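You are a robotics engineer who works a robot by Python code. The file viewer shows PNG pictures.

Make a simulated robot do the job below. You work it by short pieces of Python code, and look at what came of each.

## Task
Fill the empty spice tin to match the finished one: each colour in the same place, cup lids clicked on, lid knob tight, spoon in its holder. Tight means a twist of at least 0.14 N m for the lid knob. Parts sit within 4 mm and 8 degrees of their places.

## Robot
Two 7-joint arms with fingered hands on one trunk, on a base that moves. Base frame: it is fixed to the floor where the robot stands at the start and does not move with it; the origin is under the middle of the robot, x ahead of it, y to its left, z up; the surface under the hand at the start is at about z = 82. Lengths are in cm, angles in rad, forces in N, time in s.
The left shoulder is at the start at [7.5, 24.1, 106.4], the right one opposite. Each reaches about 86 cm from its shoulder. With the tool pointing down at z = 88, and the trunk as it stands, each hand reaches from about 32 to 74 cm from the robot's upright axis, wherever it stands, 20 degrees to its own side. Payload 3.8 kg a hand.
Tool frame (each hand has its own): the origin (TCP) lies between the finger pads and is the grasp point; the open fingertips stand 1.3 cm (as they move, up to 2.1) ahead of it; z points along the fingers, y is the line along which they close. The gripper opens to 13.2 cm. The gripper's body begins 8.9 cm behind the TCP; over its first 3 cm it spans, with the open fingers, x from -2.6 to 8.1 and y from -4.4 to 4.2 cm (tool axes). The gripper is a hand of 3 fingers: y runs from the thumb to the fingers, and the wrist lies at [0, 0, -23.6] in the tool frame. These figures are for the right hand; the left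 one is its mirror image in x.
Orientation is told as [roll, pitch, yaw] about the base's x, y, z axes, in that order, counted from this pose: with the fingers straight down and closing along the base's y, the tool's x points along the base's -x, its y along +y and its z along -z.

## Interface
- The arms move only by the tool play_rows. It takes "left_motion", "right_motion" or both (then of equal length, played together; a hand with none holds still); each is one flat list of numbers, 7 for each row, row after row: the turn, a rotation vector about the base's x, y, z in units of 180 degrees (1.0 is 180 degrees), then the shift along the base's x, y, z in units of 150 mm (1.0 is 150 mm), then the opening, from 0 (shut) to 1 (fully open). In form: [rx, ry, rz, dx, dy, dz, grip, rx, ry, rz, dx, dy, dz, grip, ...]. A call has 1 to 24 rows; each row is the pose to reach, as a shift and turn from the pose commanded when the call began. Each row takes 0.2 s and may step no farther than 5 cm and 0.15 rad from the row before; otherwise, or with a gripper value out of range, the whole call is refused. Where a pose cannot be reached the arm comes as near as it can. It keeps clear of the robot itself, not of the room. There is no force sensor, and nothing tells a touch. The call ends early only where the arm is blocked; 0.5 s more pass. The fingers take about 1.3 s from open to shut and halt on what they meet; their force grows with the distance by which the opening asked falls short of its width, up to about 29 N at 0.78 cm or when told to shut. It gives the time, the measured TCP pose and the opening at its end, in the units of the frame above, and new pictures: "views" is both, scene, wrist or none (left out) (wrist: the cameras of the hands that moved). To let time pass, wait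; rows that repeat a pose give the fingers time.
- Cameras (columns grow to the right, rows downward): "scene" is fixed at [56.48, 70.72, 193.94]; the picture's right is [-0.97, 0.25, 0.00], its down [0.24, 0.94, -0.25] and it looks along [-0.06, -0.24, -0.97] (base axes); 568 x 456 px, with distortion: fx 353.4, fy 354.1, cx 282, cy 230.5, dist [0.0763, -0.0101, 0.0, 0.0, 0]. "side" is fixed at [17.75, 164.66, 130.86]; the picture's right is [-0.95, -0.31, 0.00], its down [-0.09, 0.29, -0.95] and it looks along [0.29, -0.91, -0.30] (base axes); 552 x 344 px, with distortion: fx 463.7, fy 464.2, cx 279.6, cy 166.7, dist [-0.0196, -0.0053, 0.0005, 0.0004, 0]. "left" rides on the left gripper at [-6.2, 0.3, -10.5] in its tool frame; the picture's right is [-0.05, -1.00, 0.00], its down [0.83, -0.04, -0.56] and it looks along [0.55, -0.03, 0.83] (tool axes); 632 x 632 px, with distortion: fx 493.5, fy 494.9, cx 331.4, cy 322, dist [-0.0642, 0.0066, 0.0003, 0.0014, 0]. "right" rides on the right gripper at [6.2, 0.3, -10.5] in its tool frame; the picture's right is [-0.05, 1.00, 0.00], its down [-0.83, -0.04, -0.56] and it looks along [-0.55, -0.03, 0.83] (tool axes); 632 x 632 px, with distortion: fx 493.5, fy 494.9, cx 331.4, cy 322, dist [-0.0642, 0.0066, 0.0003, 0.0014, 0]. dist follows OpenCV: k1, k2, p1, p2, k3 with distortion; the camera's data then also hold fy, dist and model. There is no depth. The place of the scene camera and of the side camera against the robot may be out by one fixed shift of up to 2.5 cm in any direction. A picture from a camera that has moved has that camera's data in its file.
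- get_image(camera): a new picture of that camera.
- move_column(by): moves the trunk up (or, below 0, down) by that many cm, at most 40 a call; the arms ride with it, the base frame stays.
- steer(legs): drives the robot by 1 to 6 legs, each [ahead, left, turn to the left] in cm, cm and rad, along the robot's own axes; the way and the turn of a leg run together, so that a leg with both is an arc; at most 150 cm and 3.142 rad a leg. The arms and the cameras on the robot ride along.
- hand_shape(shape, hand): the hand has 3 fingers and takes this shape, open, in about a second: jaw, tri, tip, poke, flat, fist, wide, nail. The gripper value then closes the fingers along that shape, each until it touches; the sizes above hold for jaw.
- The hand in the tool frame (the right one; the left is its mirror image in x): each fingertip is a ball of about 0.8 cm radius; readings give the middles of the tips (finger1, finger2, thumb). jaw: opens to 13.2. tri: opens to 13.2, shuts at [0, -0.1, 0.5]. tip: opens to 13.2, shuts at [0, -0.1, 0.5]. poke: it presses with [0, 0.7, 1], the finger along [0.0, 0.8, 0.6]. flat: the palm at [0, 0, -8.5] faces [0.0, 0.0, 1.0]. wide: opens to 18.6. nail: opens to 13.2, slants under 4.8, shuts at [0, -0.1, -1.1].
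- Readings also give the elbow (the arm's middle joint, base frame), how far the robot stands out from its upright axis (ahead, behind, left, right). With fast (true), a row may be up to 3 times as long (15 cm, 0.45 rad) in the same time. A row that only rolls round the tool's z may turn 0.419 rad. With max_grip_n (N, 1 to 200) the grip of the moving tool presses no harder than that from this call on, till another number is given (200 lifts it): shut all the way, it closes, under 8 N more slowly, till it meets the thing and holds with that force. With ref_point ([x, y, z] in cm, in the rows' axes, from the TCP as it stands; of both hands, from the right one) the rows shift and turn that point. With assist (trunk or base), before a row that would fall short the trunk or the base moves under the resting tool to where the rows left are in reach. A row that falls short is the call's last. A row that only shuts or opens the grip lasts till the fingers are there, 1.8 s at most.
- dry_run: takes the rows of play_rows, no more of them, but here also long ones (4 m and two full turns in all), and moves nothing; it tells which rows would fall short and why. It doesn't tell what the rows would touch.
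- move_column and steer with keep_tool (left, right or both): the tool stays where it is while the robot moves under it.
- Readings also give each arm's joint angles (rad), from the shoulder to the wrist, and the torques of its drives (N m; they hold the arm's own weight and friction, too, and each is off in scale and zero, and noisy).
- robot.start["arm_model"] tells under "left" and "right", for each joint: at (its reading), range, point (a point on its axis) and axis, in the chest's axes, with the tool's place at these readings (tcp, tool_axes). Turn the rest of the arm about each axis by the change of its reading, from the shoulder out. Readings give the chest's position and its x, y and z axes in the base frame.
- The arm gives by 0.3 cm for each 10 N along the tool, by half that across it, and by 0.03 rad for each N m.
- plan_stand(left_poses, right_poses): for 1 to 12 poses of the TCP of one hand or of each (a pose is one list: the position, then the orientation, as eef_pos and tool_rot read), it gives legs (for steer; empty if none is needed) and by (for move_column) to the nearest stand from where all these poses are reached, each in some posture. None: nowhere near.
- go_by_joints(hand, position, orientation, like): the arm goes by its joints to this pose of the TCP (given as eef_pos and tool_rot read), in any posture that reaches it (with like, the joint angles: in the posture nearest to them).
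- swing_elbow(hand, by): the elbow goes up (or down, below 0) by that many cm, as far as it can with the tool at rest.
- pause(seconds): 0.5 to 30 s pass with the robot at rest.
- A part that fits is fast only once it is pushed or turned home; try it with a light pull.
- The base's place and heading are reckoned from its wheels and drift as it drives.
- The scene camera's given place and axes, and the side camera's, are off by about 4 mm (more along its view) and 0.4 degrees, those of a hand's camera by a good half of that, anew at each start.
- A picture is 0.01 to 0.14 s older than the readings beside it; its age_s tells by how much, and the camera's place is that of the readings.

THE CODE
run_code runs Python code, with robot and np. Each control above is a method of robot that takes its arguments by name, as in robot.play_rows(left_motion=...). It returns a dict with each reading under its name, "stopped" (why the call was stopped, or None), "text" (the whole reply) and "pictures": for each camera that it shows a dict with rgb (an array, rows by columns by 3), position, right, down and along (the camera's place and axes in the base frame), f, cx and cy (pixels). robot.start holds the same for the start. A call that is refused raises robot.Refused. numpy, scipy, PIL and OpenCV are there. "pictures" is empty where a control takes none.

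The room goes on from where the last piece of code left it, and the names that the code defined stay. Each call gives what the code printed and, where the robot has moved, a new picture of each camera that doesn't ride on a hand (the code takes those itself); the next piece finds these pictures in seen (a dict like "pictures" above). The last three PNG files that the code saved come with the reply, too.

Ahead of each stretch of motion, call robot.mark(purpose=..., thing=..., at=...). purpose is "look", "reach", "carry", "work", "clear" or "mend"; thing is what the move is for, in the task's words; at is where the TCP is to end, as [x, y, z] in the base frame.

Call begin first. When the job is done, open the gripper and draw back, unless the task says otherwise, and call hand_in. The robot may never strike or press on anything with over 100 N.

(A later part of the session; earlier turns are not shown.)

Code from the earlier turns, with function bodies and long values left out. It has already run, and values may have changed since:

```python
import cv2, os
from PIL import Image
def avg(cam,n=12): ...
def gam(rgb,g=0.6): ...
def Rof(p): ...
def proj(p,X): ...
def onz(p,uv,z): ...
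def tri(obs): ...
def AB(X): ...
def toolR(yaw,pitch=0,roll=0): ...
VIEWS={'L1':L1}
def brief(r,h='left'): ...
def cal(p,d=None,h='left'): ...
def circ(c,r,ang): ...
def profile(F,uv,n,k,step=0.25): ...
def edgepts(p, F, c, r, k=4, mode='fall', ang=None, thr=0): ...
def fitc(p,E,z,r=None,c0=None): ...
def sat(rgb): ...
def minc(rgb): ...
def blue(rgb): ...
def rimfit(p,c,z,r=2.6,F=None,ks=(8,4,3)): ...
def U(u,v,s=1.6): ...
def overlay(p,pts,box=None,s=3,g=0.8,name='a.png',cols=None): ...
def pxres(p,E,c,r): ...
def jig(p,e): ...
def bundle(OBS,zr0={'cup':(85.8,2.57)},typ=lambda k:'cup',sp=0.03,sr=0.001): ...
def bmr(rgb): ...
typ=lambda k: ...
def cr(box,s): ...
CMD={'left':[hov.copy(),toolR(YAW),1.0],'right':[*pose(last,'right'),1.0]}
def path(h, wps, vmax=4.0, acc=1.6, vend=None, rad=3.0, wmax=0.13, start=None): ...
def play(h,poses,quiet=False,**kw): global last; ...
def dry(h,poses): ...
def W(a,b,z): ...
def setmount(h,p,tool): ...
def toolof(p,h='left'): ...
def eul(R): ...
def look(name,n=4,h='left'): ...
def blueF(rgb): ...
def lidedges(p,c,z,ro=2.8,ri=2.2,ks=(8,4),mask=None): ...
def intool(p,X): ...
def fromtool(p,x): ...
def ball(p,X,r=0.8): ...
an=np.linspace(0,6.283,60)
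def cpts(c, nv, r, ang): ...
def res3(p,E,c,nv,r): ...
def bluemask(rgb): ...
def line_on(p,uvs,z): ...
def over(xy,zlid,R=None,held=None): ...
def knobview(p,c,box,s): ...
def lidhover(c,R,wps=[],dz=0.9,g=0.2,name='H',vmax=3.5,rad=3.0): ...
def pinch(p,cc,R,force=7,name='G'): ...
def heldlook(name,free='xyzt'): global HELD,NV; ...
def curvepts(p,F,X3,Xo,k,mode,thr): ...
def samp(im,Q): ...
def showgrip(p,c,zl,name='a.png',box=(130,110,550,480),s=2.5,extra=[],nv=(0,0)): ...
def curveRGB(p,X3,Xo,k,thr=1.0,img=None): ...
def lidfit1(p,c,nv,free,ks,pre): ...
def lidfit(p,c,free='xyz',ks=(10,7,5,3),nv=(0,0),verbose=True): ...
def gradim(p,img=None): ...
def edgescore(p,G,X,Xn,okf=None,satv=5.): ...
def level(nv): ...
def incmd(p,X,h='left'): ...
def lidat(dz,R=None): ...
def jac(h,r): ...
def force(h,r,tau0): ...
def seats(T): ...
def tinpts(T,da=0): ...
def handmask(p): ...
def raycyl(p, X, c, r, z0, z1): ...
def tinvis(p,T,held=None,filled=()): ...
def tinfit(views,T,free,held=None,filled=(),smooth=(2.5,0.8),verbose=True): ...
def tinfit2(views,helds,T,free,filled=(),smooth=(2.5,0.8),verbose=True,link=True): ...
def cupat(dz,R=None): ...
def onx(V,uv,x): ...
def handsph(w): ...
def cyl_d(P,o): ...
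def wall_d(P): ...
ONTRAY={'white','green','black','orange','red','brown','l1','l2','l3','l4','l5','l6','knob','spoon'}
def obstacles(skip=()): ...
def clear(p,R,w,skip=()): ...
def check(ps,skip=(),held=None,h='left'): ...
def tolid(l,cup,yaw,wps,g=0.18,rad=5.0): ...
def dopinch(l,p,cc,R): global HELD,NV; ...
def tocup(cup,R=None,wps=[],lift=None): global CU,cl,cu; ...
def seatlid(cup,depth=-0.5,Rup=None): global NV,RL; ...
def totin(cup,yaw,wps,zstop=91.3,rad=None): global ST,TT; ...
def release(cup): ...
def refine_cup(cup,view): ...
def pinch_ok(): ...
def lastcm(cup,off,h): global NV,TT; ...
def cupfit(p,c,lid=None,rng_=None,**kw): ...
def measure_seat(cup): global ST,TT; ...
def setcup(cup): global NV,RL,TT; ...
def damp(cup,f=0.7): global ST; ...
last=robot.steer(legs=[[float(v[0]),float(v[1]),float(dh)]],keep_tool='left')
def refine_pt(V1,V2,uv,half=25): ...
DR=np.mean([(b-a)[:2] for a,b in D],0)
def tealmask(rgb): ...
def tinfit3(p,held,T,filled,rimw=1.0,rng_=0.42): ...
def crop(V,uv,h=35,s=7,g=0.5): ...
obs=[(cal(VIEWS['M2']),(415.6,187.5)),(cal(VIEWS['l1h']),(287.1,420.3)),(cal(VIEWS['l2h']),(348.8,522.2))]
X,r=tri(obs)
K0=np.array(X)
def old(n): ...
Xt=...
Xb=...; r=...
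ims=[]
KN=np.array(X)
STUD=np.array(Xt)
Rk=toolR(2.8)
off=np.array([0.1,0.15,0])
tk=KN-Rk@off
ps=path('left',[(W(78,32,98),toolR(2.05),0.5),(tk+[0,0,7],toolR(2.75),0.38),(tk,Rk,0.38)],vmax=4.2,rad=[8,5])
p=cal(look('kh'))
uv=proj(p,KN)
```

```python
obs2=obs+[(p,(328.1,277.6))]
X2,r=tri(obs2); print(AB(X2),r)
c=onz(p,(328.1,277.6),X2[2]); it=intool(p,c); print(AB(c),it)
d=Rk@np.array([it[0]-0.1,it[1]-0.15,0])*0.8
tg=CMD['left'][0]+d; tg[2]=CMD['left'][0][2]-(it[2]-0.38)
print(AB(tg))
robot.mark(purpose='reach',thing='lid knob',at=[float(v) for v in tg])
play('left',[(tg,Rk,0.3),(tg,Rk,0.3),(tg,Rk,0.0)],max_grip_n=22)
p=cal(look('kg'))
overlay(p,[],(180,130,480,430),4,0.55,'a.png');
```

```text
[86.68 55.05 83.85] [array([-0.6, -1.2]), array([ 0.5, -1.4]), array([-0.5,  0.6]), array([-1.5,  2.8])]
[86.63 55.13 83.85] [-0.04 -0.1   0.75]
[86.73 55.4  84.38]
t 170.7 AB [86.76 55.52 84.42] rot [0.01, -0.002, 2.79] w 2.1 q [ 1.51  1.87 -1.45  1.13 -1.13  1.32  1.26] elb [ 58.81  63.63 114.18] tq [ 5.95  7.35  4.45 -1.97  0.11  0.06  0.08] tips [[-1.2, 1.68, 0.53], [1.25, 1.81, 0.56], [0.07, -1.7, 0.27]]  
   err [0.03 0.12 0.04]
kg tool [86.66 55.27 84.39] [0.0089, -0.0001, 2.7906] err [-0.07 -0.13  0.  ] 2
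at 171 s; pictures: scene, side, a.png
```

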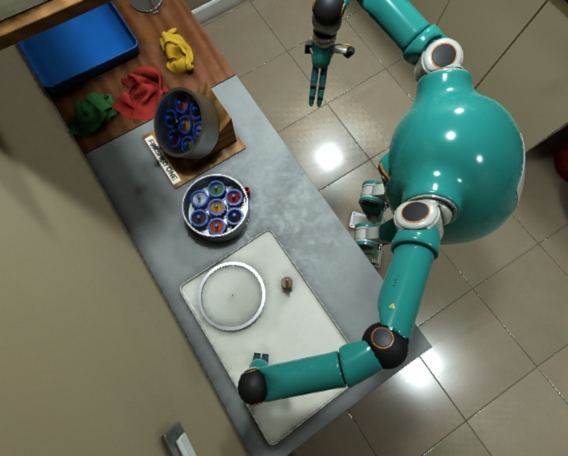

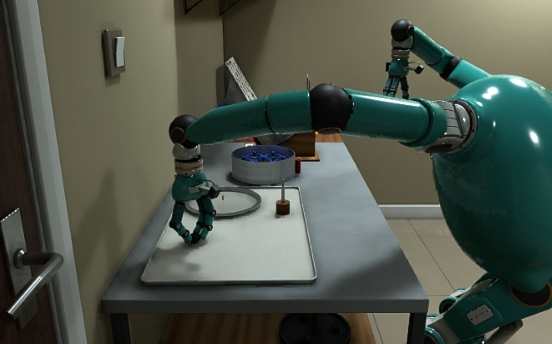

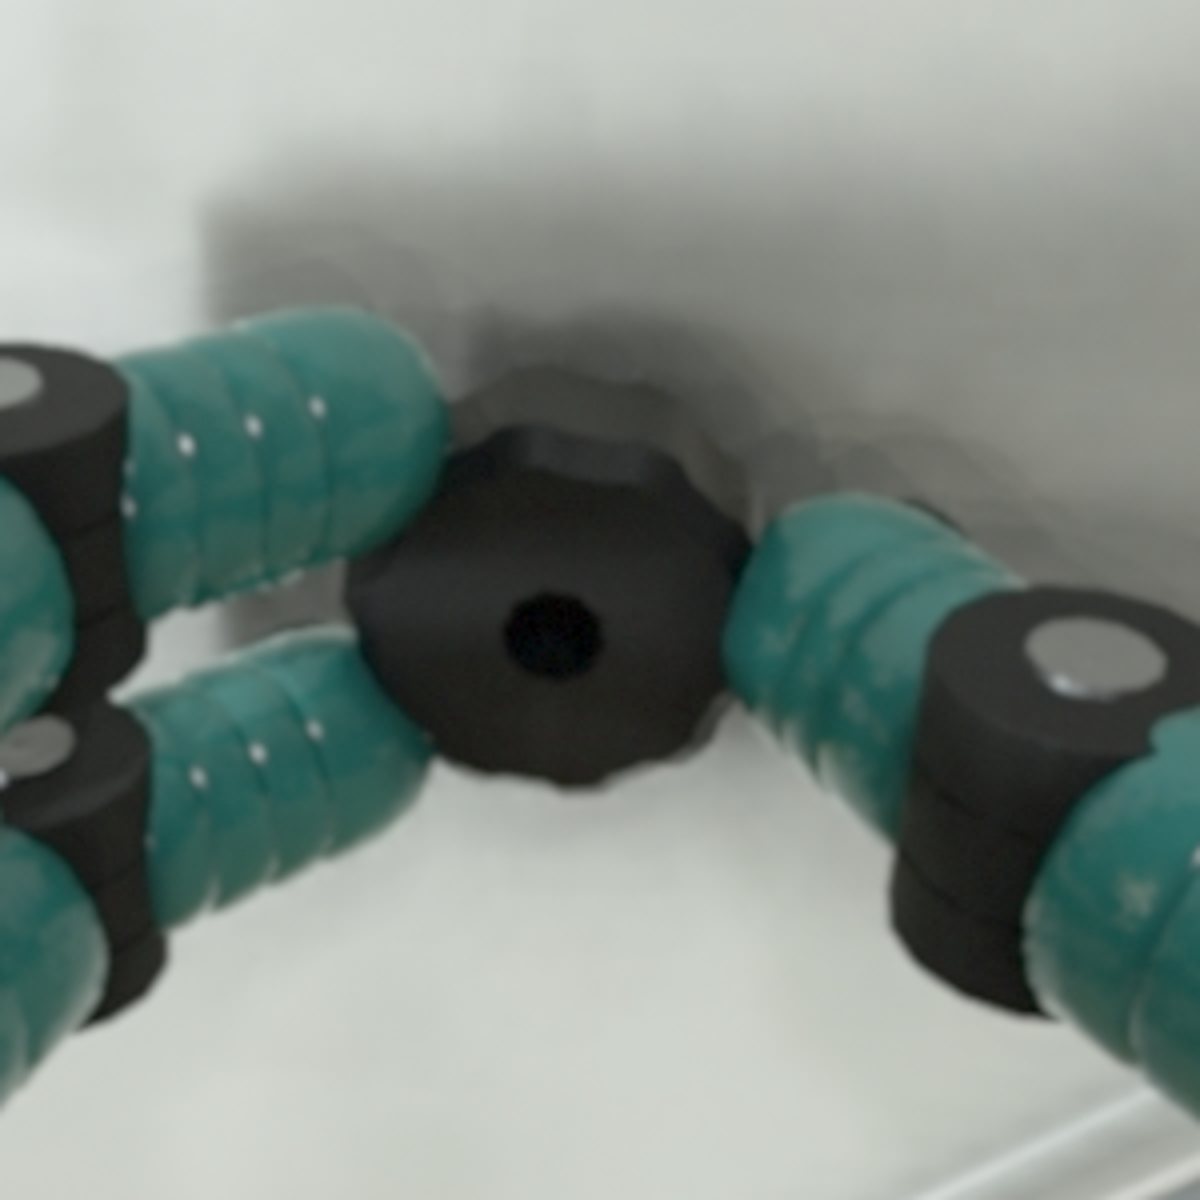

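```python
c=onz(p,(317.9,288.9),83.85); KT=intool(p,c); print('knob top in tool',KT)
Rs_=toolR(3.85)
th_=STUD-Rs_@np.array([KT[0],KT[1],0]); th_[2]=84.35+1.6+KT[2]+1.5
p0=CMD['left'][0]
ps=path('left',[(p0+[0,0,5.5],toolR(2.85),0),(th_+[0,0,2.8],toolR(3.8),0),(th_,Rs_,0)],vmax=3.6,rad=[4,2.4])
ONTRAY.discard('knob') if isinstance(ONTRAY,set) else ONTRAY.remove('knob')
check(ps)
robot.mark(purpose='carry',thing='lid knob',at=[float(v) for v in th_])
play('left',ps)
print([l for l in last['text'].split('\n') if 'allow' in l])
p=cal(look('ko'))
overlay(p,[proj(p,circ(STUD,0.25,an)),proj(p,circ(STUD-[0,0,1.1],0.25,an))],(180,100,480,400),4,0.55,'a.png');
overlay(p,[],None,2,0.7,'b.png');
```

```text
knob top in tool [0.19 0.16 0.54]
rows 13 clearance (11.26, 'spoont', 8) every row is in reach
t 173.7 AB [82.37 32.2  88.04] rot [0.007, 0.0, -2.442] w 2.1 q [ 1.74  1.58 -1.27  1.34 -1.39  1.52  2.9 ] elb [ 62.71  55.01 112.75] tq [10.68  5.67  6.11  0.38  0.18  0.   -0.03] tips [[-1.2, 1.68, 0.53], [1.25, 1.81, 0.56], [0.07, -1.7, 0.27]]  
   err [0.03 0.07 0.05]
["left joints allow a turn about the tool's z of: [5.934, 0.0]"]
ko tool [82.34 32.17 88.13] [0.0054, -0.0014, -2.4416] err [-0.    0.04  0.14] 2
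at 174 s; pictures: scene, side, a.png, b.png
```

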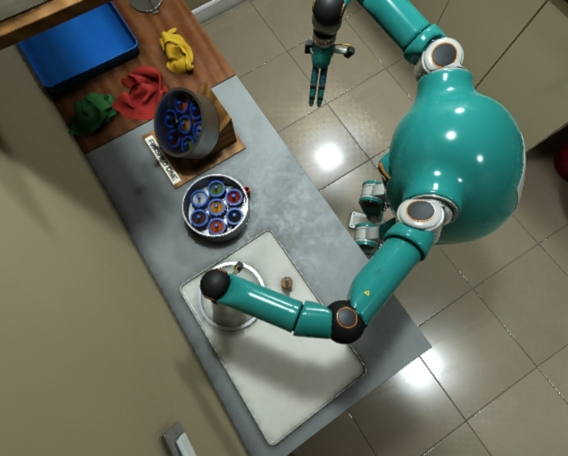

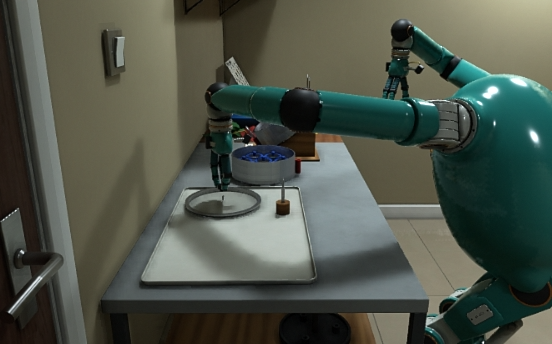

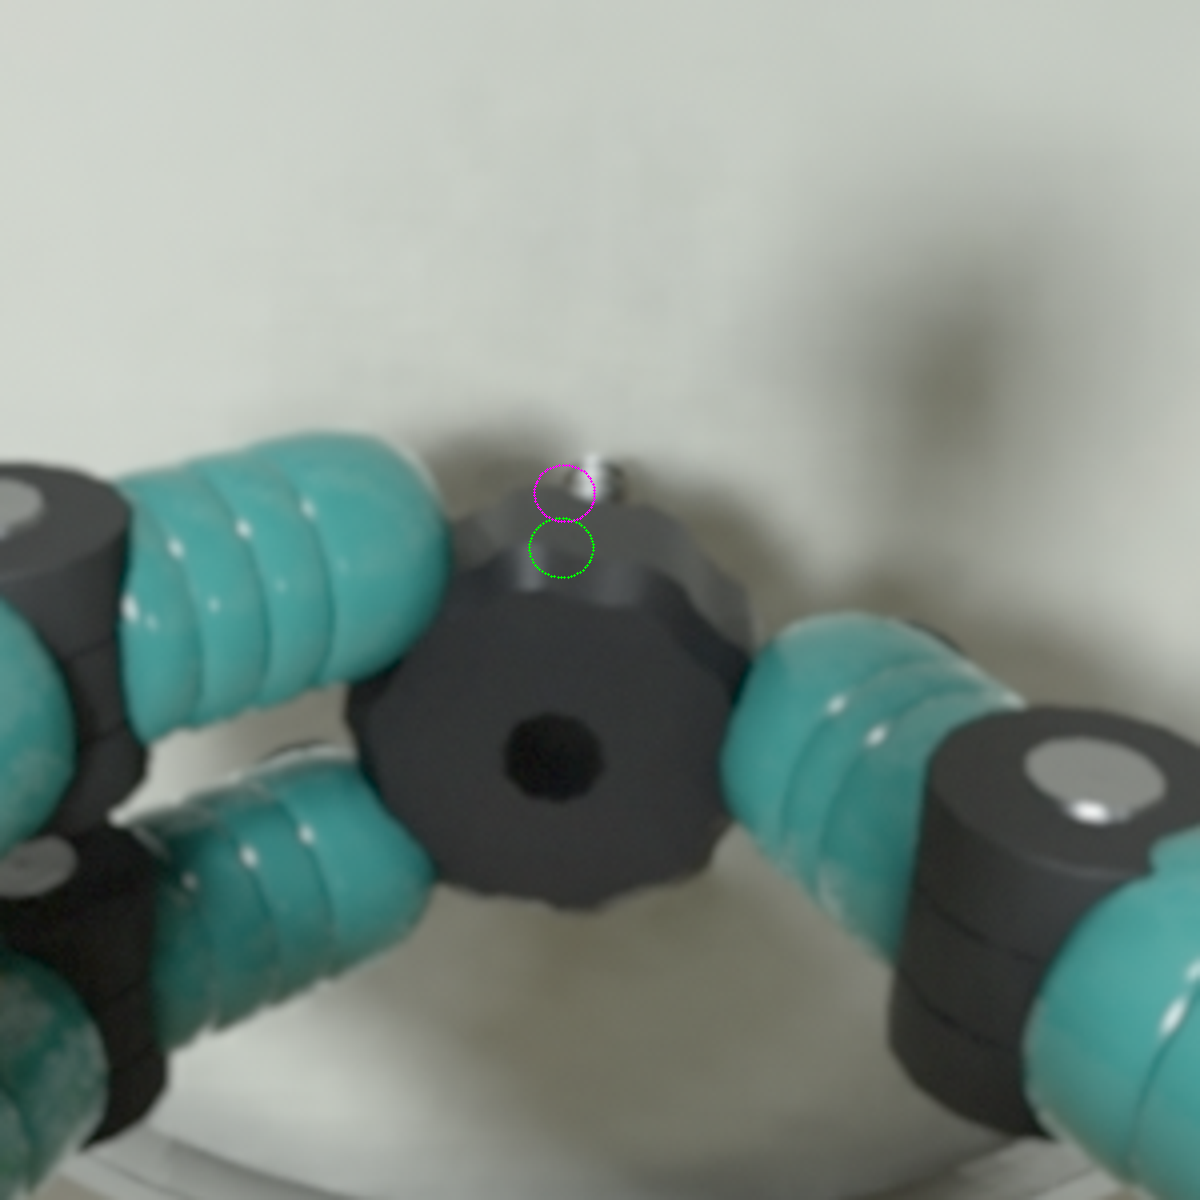

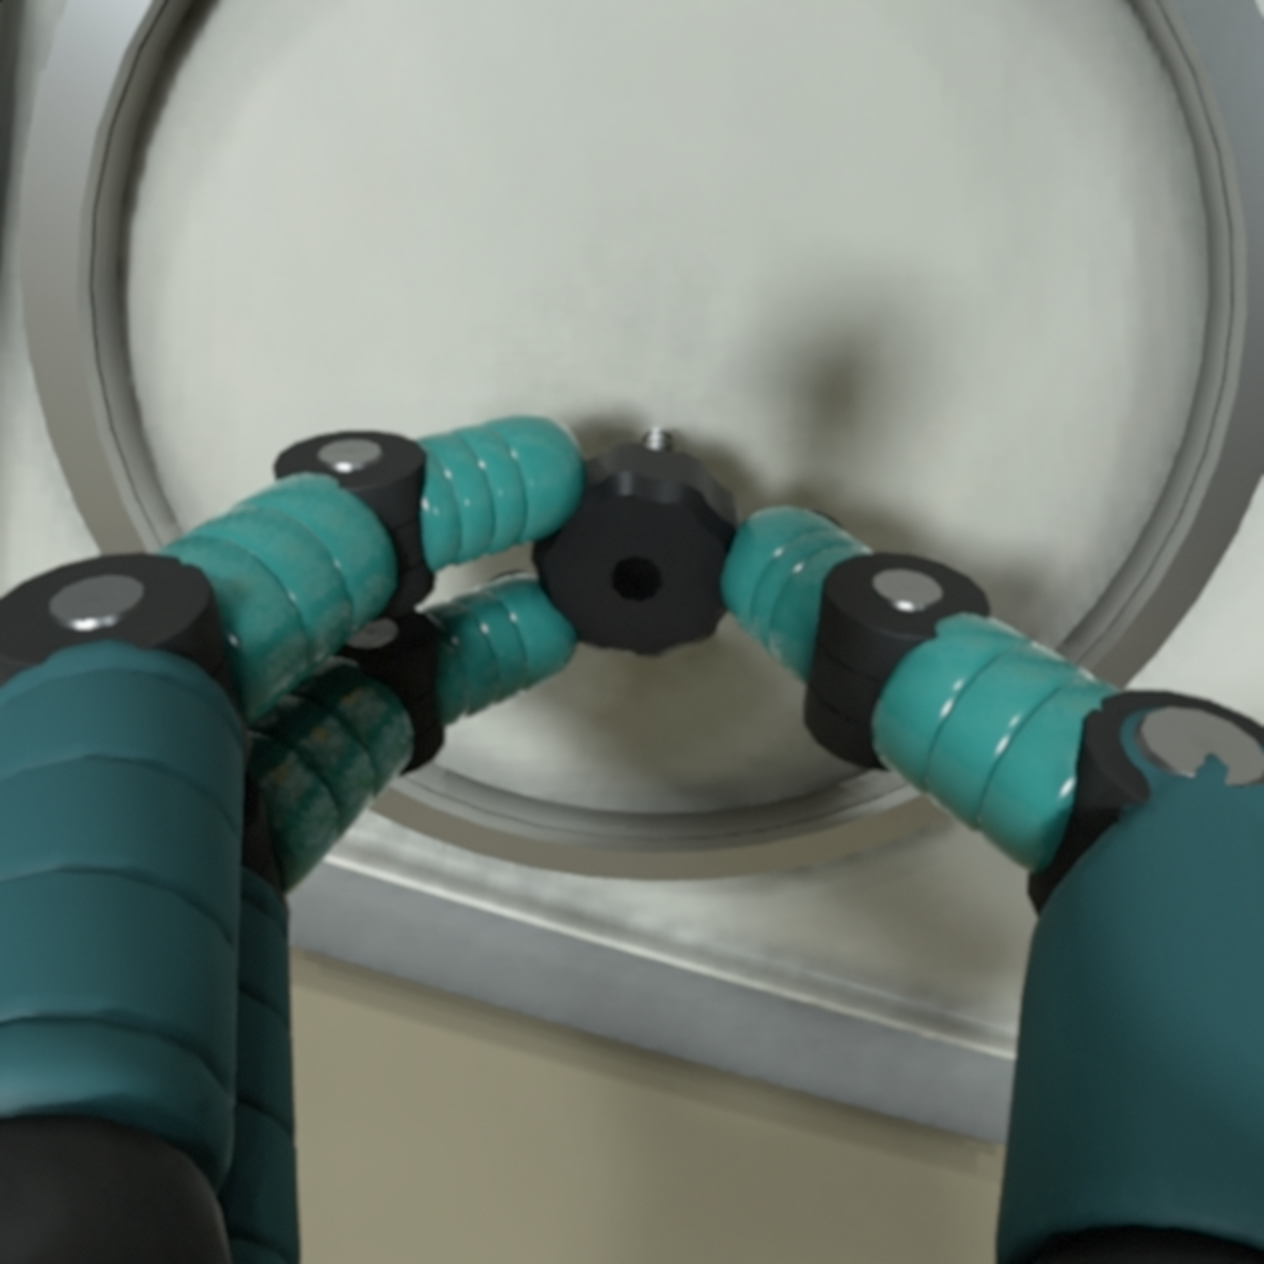

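```python
im,o=crop(p,(328,222),h=20,s=20,g=0.7); Image.fromarray(im).save('a.png'); print(o)
Sb=onz(p,(328.9,220.4),83.26); print(AB(Sb),intool(p,Sb))
pts=[proj(p,circ(np.r_[Sb[:2],z],r,np.linspace(0,2*np.pi,200))) for r,z in [(10.15,83.4),(9.2,83.4),(9.2,82.25)]]
overlay(p,pts,None,2,0.7,'b.png');
```

```text
(308, 202)
[82.38 32.27 83.26] [ 0.08 -0.1   4.87]
at 174 s; pictures: a.png, b.png
```

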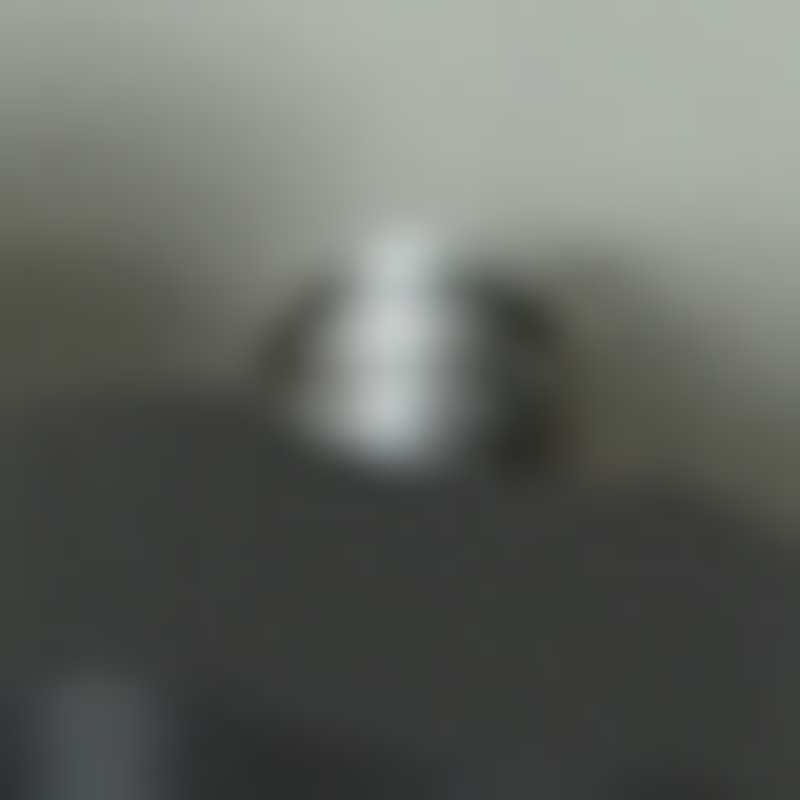

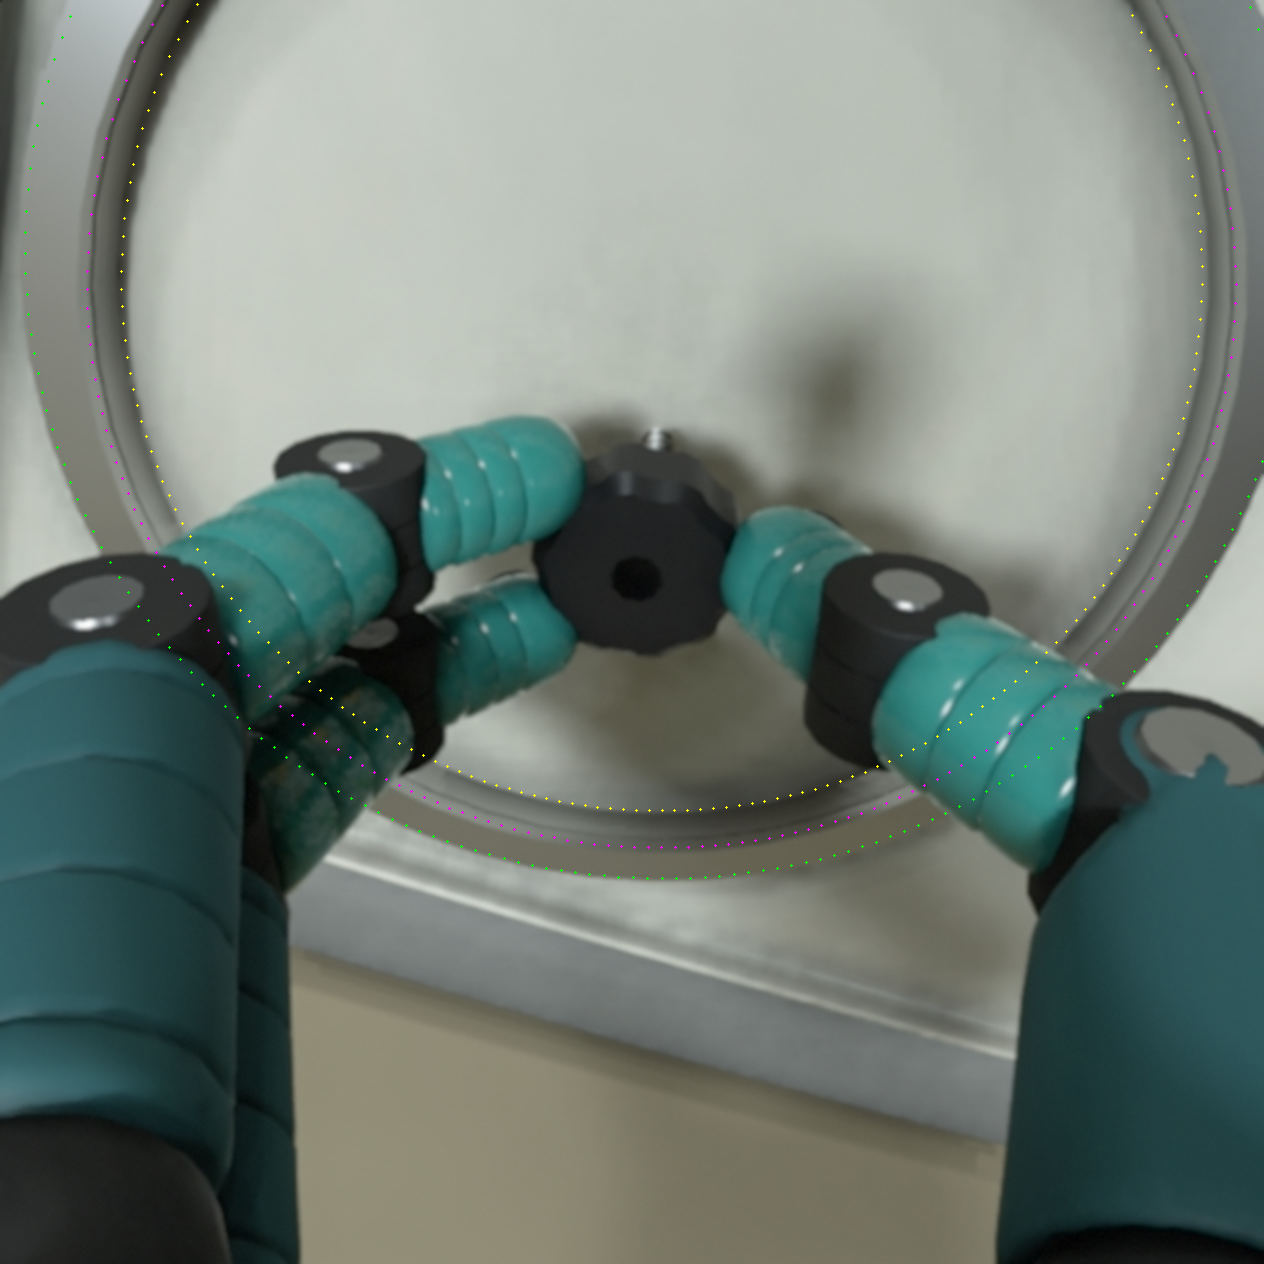

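```python
from scipy.ndimage import map_coordinates, gaussian_filter
from scipy.optimize import least_squares
def handmask(p):
    rgb=p['rgb'].astype(float)
    m=tealmask(p['rgb'])|(rgb.max(2)<38)
    return cv2.dilate(m.astype(np.uint8),np.ones((9,9),np.uint8))>0
def ringedges(p,c,r,k,mask,n=360):
    t=np.linspace(0,2*np.pi,n,endpoint=False)
    uv=proj(p,circ(c,r,t)); uv2=proj(p,circ(c,r,t+1e-3)); tt=uv2-uv; nn=np.stack([tt[:,1],-tt[:,0]],1); nn/=np.linalg.norm(nn,axis=1)[:,None]
    Y=(circ(c,r,t)-p['position'])@Rof(p).T
    g=gaussian_filter(p['rgb'].astype(float),(0.8,0.8,0)); s=np.arange(-k,k+.01,0.25); E=[]
    for u,v,y in zip(uv,nn,Y):
        if y[2]<1 or abs(y[0]/y[2])>0.8 or abs(y[1]/y[2])>0.8: continue
        P=u+s[:,None]*v
        if P.min()<2 or P.max()>629 or mask[P[:,1].astype(int),P[:,0].astype(int)].any(): continue
        pr=np.stack([map_coordinates(g[...,ch],[P[:,1],P[:,0]],order=3,prefilter=False) for ch in range(3)],1)
        d=np.linalg.norm(np.gradient(pr,axis=0),axis=1); i=d.argmax()
        if 1<i<len(s)-2 and d[i]>1.0: E.append(P[i])
    return np.array(E)
def rimfit(p,c,r=10.17,ks=(7,4,3),verbose=True,freez=True):
    m=handmask(p); c=np.array(c,float)
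    for k in ks:
        E=ringedges(p,c,r,k,m)
        f=lambda v:np.linalg.norm(onz(p,E,v[2] if freez else c[2])[:,:2]-v[:2],axis=1)-r
        s=least_squares(f,c,loss='cauchy',f_scale=0.02); c=s.x if freez else np.r_[s.x[:2],c[2]]
    if verbose: print('rim',AB(c),'tool',intool(p,c).round(3),'n',len(E),'med',np.median(abs(s.fun)).round(4))
    return c,E
c,E=rimfit(p,np.r_[Sb[:2],83.45])
for r in (10.1,10.2,10.3): rimfit(p,np.r_[Sb[:2],83.45],r=r)
Sb=onz(p,(328.25,220.75),83.26); print(AB(Sb),intool(p,Sb))
overlay(p,[E],None,2,0.7,'b.png');
for n in ['M2','greeno','greenp']:
    rimfit(cal(VIEWS[n]),np.r_[STUD[:2],83.45])
```

```text
rim [82.31 32.25 83.51] tool [ 0.01 -0.11  4.62] n 117 med 0.0095
rim [82.27 32.23 83.62] tool [-0.03 -0.11  4.51] n 117 med 0.0079
rim [82.33 32.26 83.47] tool [ 0.03 -0.11  4.66] n 117 med 0.0096
rim [82.39 32.28 83.32] tool [ 0.09 -0.11  4.81] n 117 med 0.0098
[82.4  32.26 83.26] [ 0.09 -0.08  4.87]
rim [82.66 32.43 83.42] tool [23.42 -2.04 10.68] n 203 med 0.0166
rim [83.22 33.4  84.01] tool [14.54 -2.17  6.16] n 92 med 0.0236
rim [83.27 33.5  84.05] tool [14.69 -2.31  3.48] n 56 med 0.0037
at 174 s; pictures: b.png
```

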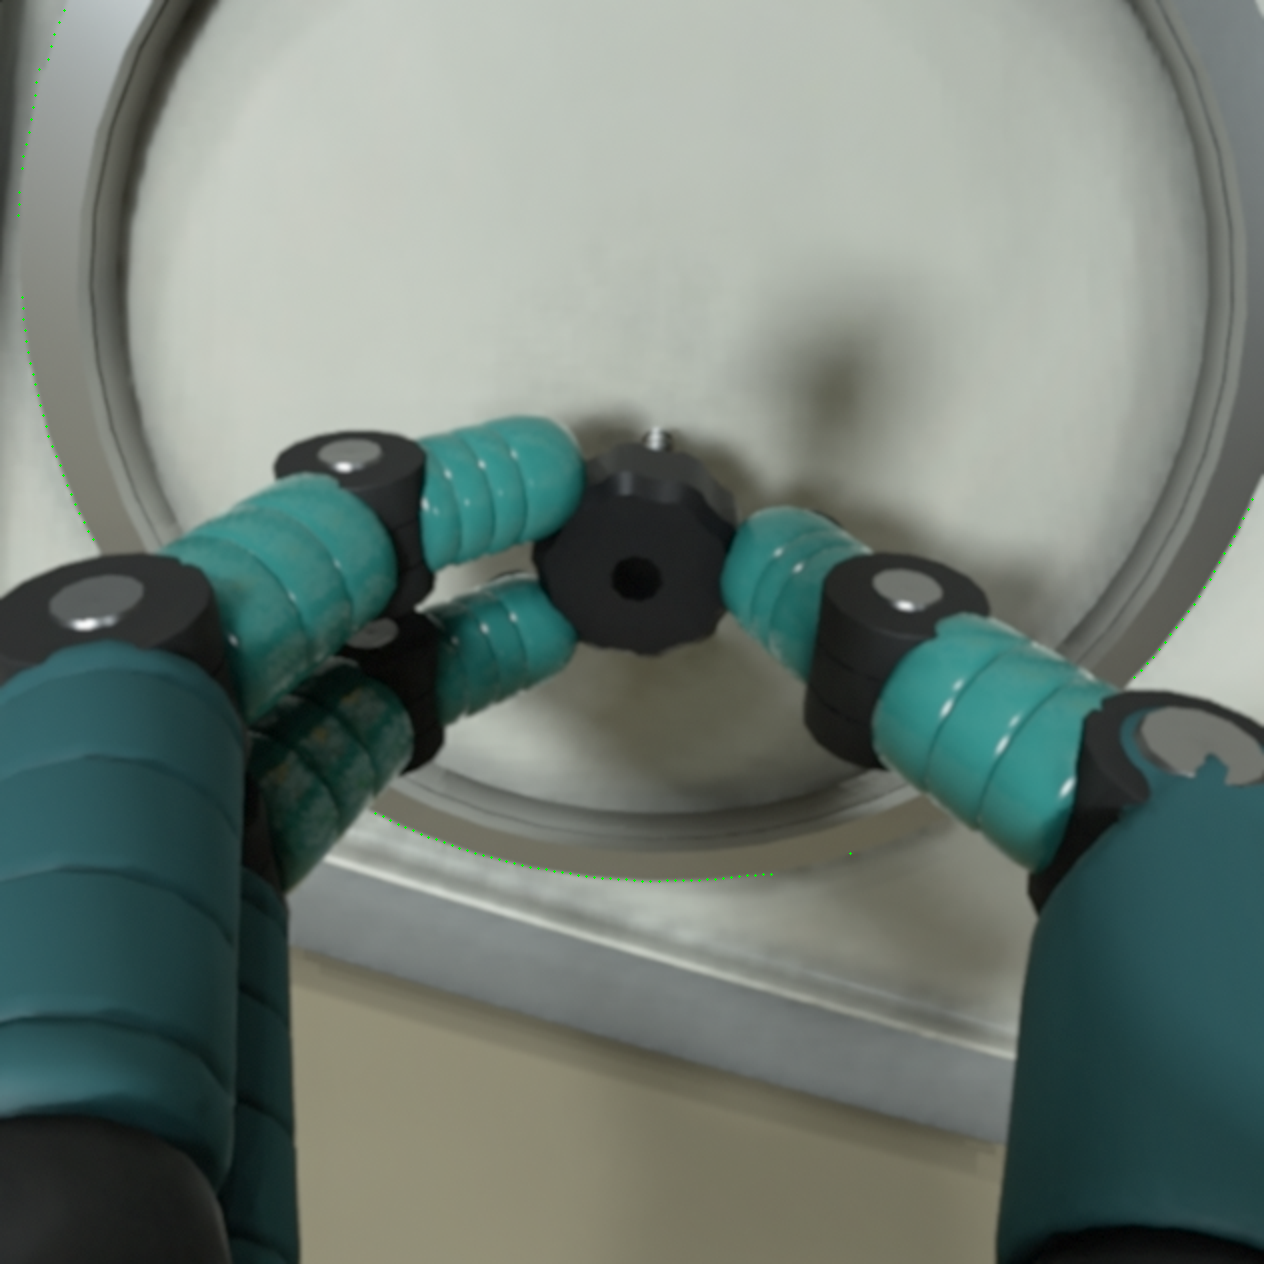

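```python
it=np.array([0.04,-0.10]); d=Rs_@np.r_[it-KT[:2],0]
tg=CMD['left'][0]+d*0.9-[0,0,1.2]
robot.mark(purpose='carry',thing='lid knob',at=[float(v) for v in tg])
play('left',[(CMD['left'][0]+d*0.8-[0,0,0.7],Rs_,0),(tg,Rs_,0)])
p=cal(look('ko2'))
RIMC,E=rimfit(p,np.r_[Sb[:2],83.47],r=10.2)
print('knob',KT)
overlay(p,[E],None,2,0.7,'b.png');
```

```text
t 174.5 AB [82.12 32.33 87.07] rot [0.006, -0.001, -2.443] w 2.1 q [ 1.71  1.58 -1.27  1.36 -1.39  1.49  2.91] elb [ 62.86  55.44 112.23] tq [10.72  5.42  5.88 -0.46  0.12  0.02  0.01] tips [[-1.2, 1.68, 0.53], [1.25, 1.81, 0.56], [0.07, -1.7, 0.27]]  
   err [-0.01  0.03  0.28]
ko2 tool [82.16 32.25 86.93] [0.0077, -0.0014, -2.4424] err [ 0.03 -0.05  0.14] 0
rim [82.38 32.2  83.38] tool [0.19 0.1  3.55] n 75 med 0.0015
knob [0.19 0.16 0.54]
at 175 s; pictures: scene, side, b.png
```

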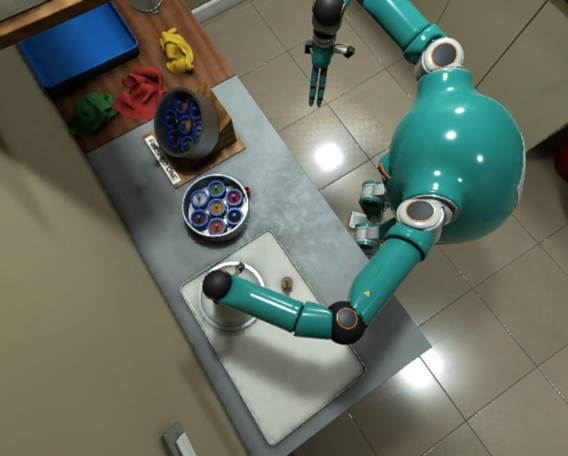

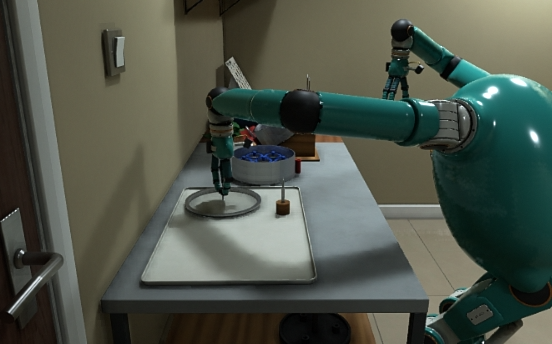

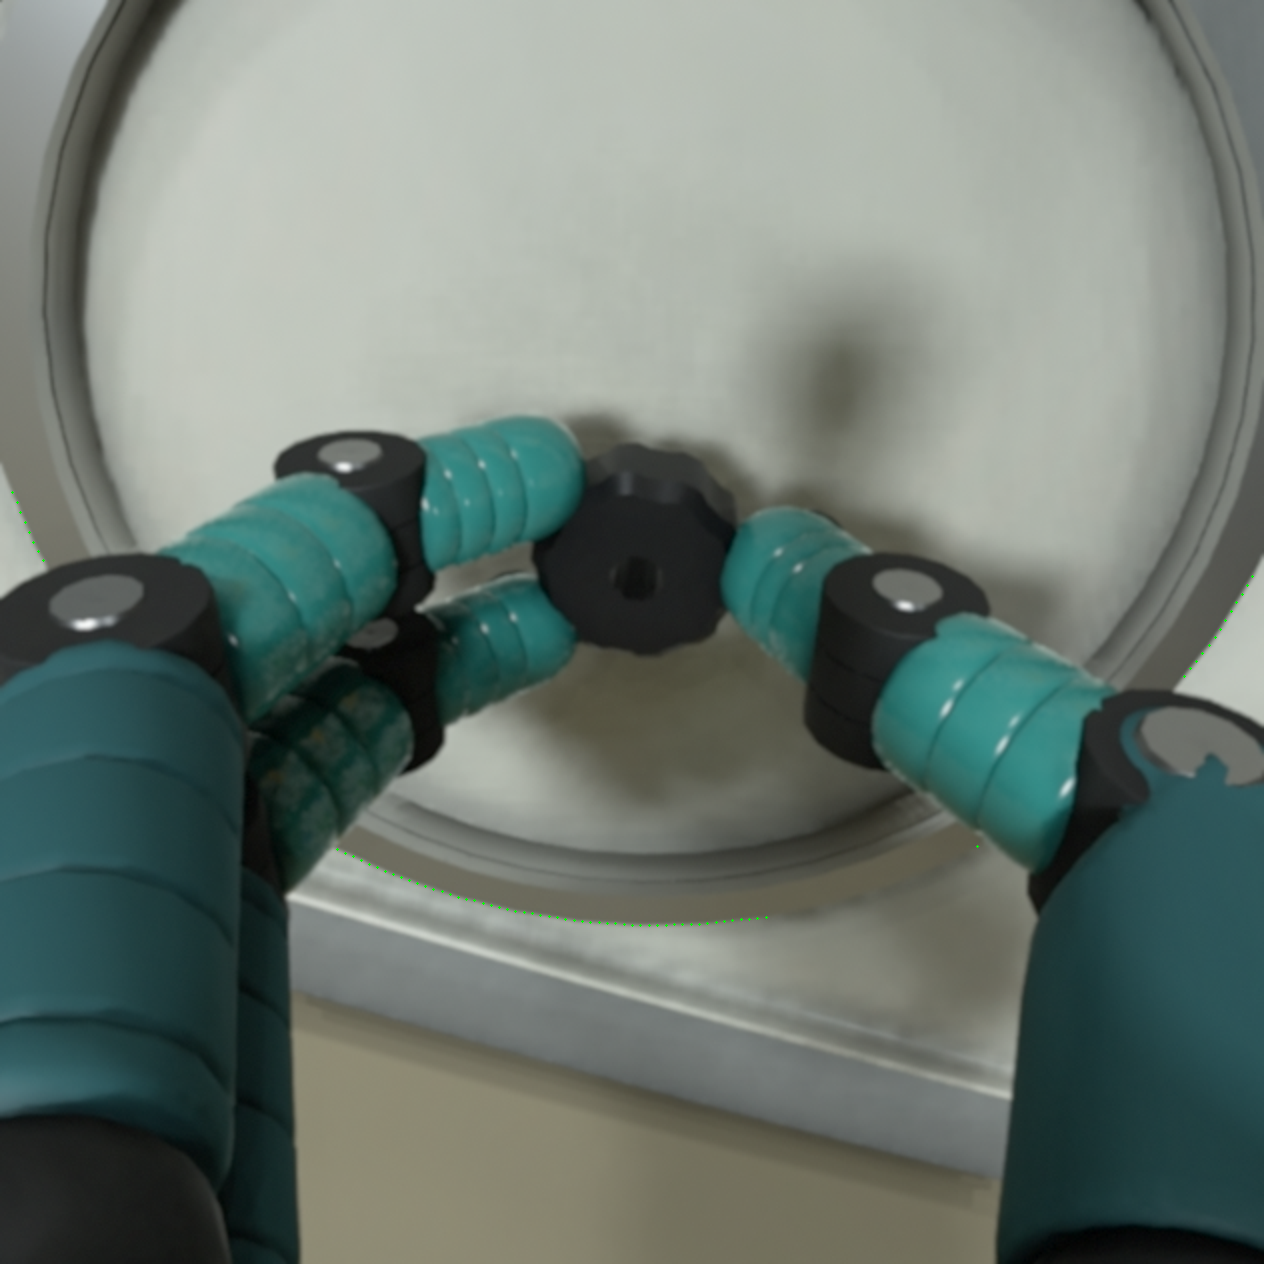

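```python
tau0=np.array(last['left_joint torques'])
d=Rs_@np.array([0,-0.04,0])
tg=CMD['left'][0]+d-[0,0,1.0]
robot.mark(purpose='carry',thing='lid knob',at=[float(v) for v in tg])
play('left',[(CMD['left'][0]+d-[0,0,0.4],Rs_,0),(CMD['left'][0]+d-[0,0,0.75],Rs_,0),(tg,Rs_,0)])
print('F',force('left',last,tau0))
p=cal(look('ks'))
RIMC,E=rimfit(p,RIMC,r=10.2)
overlay(p,[E],None,2,0.7,'b.png');
```

```text
t 175.5 AB [82.11 32.24 86.58] rot [0.012, 0.0, -2.442] w 2.13 q [ 1.7   1.58 -1.27  1.36 -1.39  1.47  2.91] elb [ 62.68  55.24 112.3 ] tq [ 6.37  4.21  2.37  0.04  0.1  -0.23 -0.03] tips [[-1.17, 1.63, 0.42], [1.21, 1.71, 0.35], [0.07, -1.7, 0.27]]  
   err [-0.   -0.1   0.79]
F [  0.93  -0.   -10.36]
ks tool [82.19 32.24 86.52] [0.0111, 0.0015, -2.4429] err [ 0.08 -0.09  0.73] 0
rim [82.48 32.28 83.38] tool [0.28 0.04 3.14] n 69 med 0.0083
at 176 s; pictures: scene, side, b.png
```

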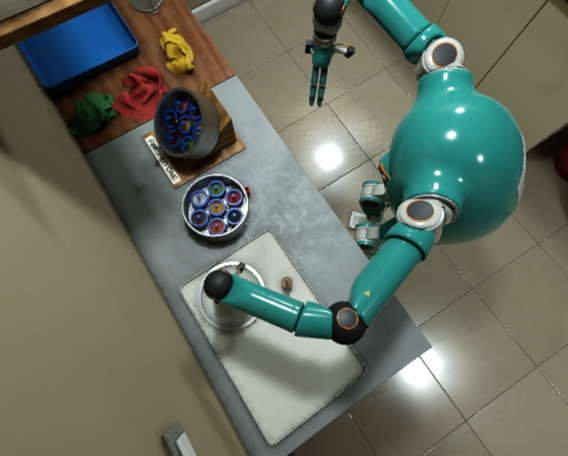

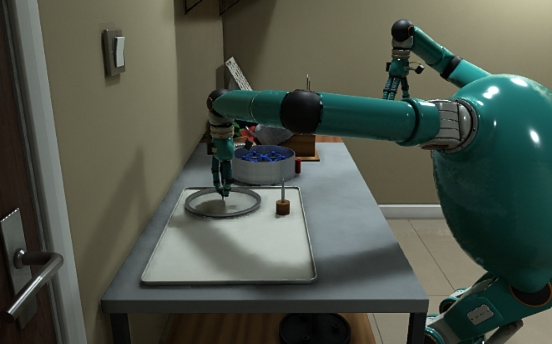

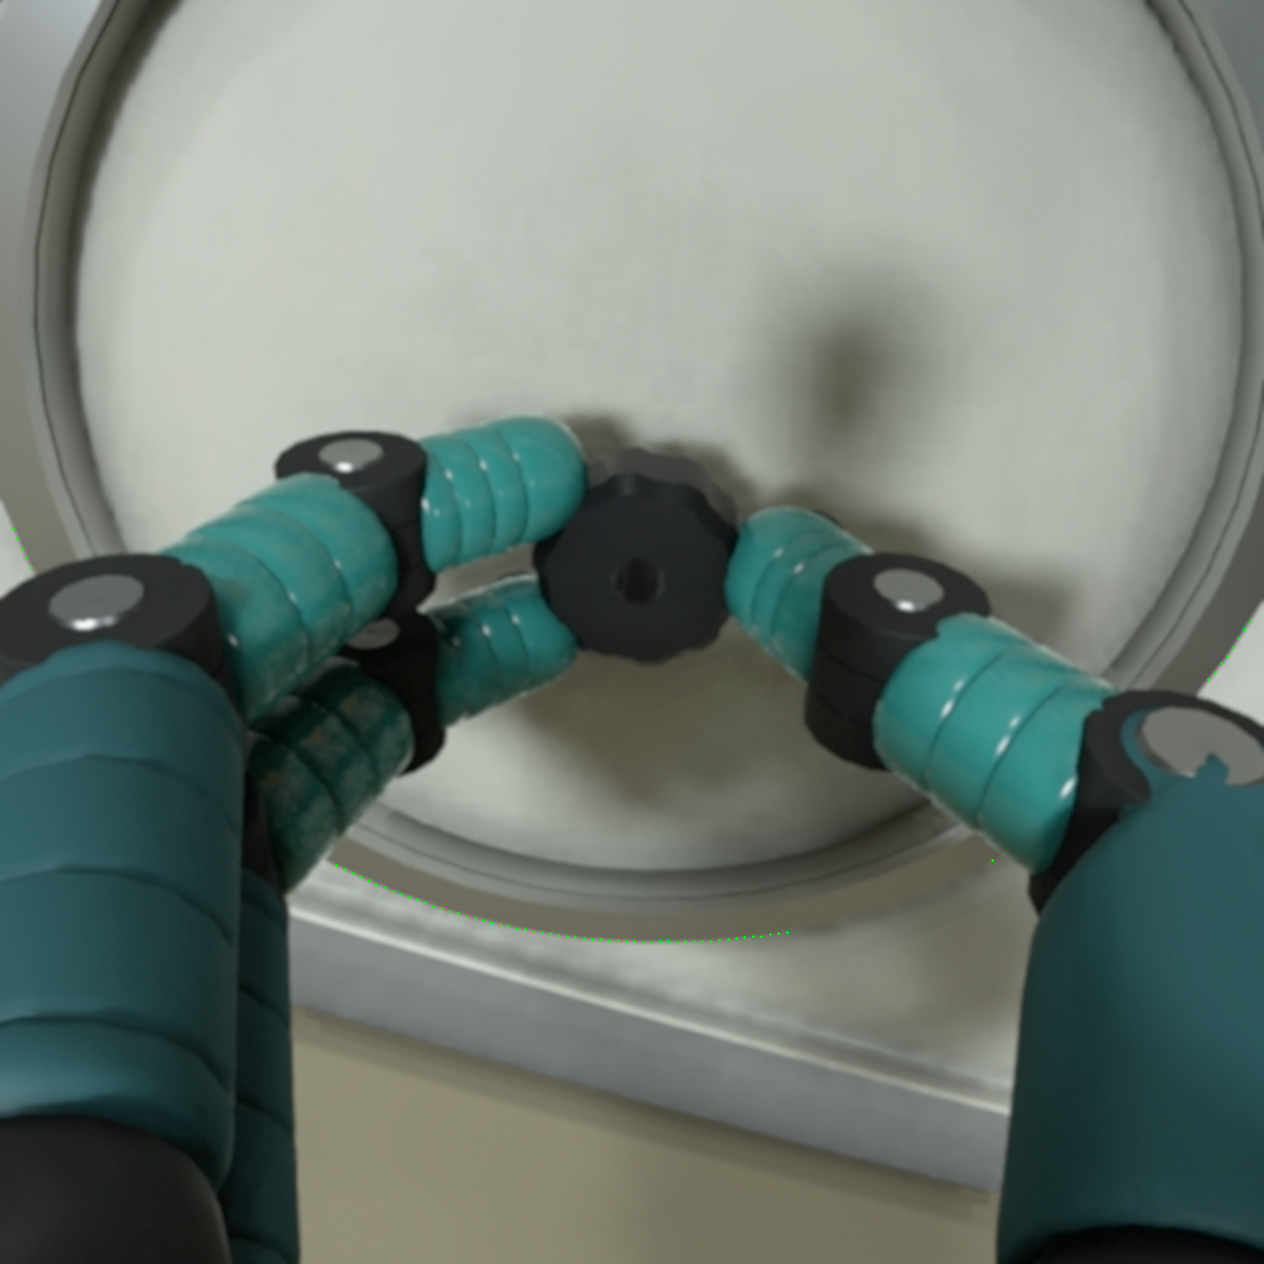

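```python
ims=[overlay(cal(VIEWS[n]),[],(248,200,388,340),5,0.4,None) for n in ['ko2','ks']]
Image.fromarray(np.hstack(ims)).save('a.png')
s=avg('side',8)
print(proj(s,STUD))
u,v=222,195
Image.fromarray(overlay(s,[],(u-25,v-22,u+25,v+14),22,0.7,None)).save('b.png')
```

```text
[225.81 199.62]
at 176 s; pictures: a.png, b.png
```

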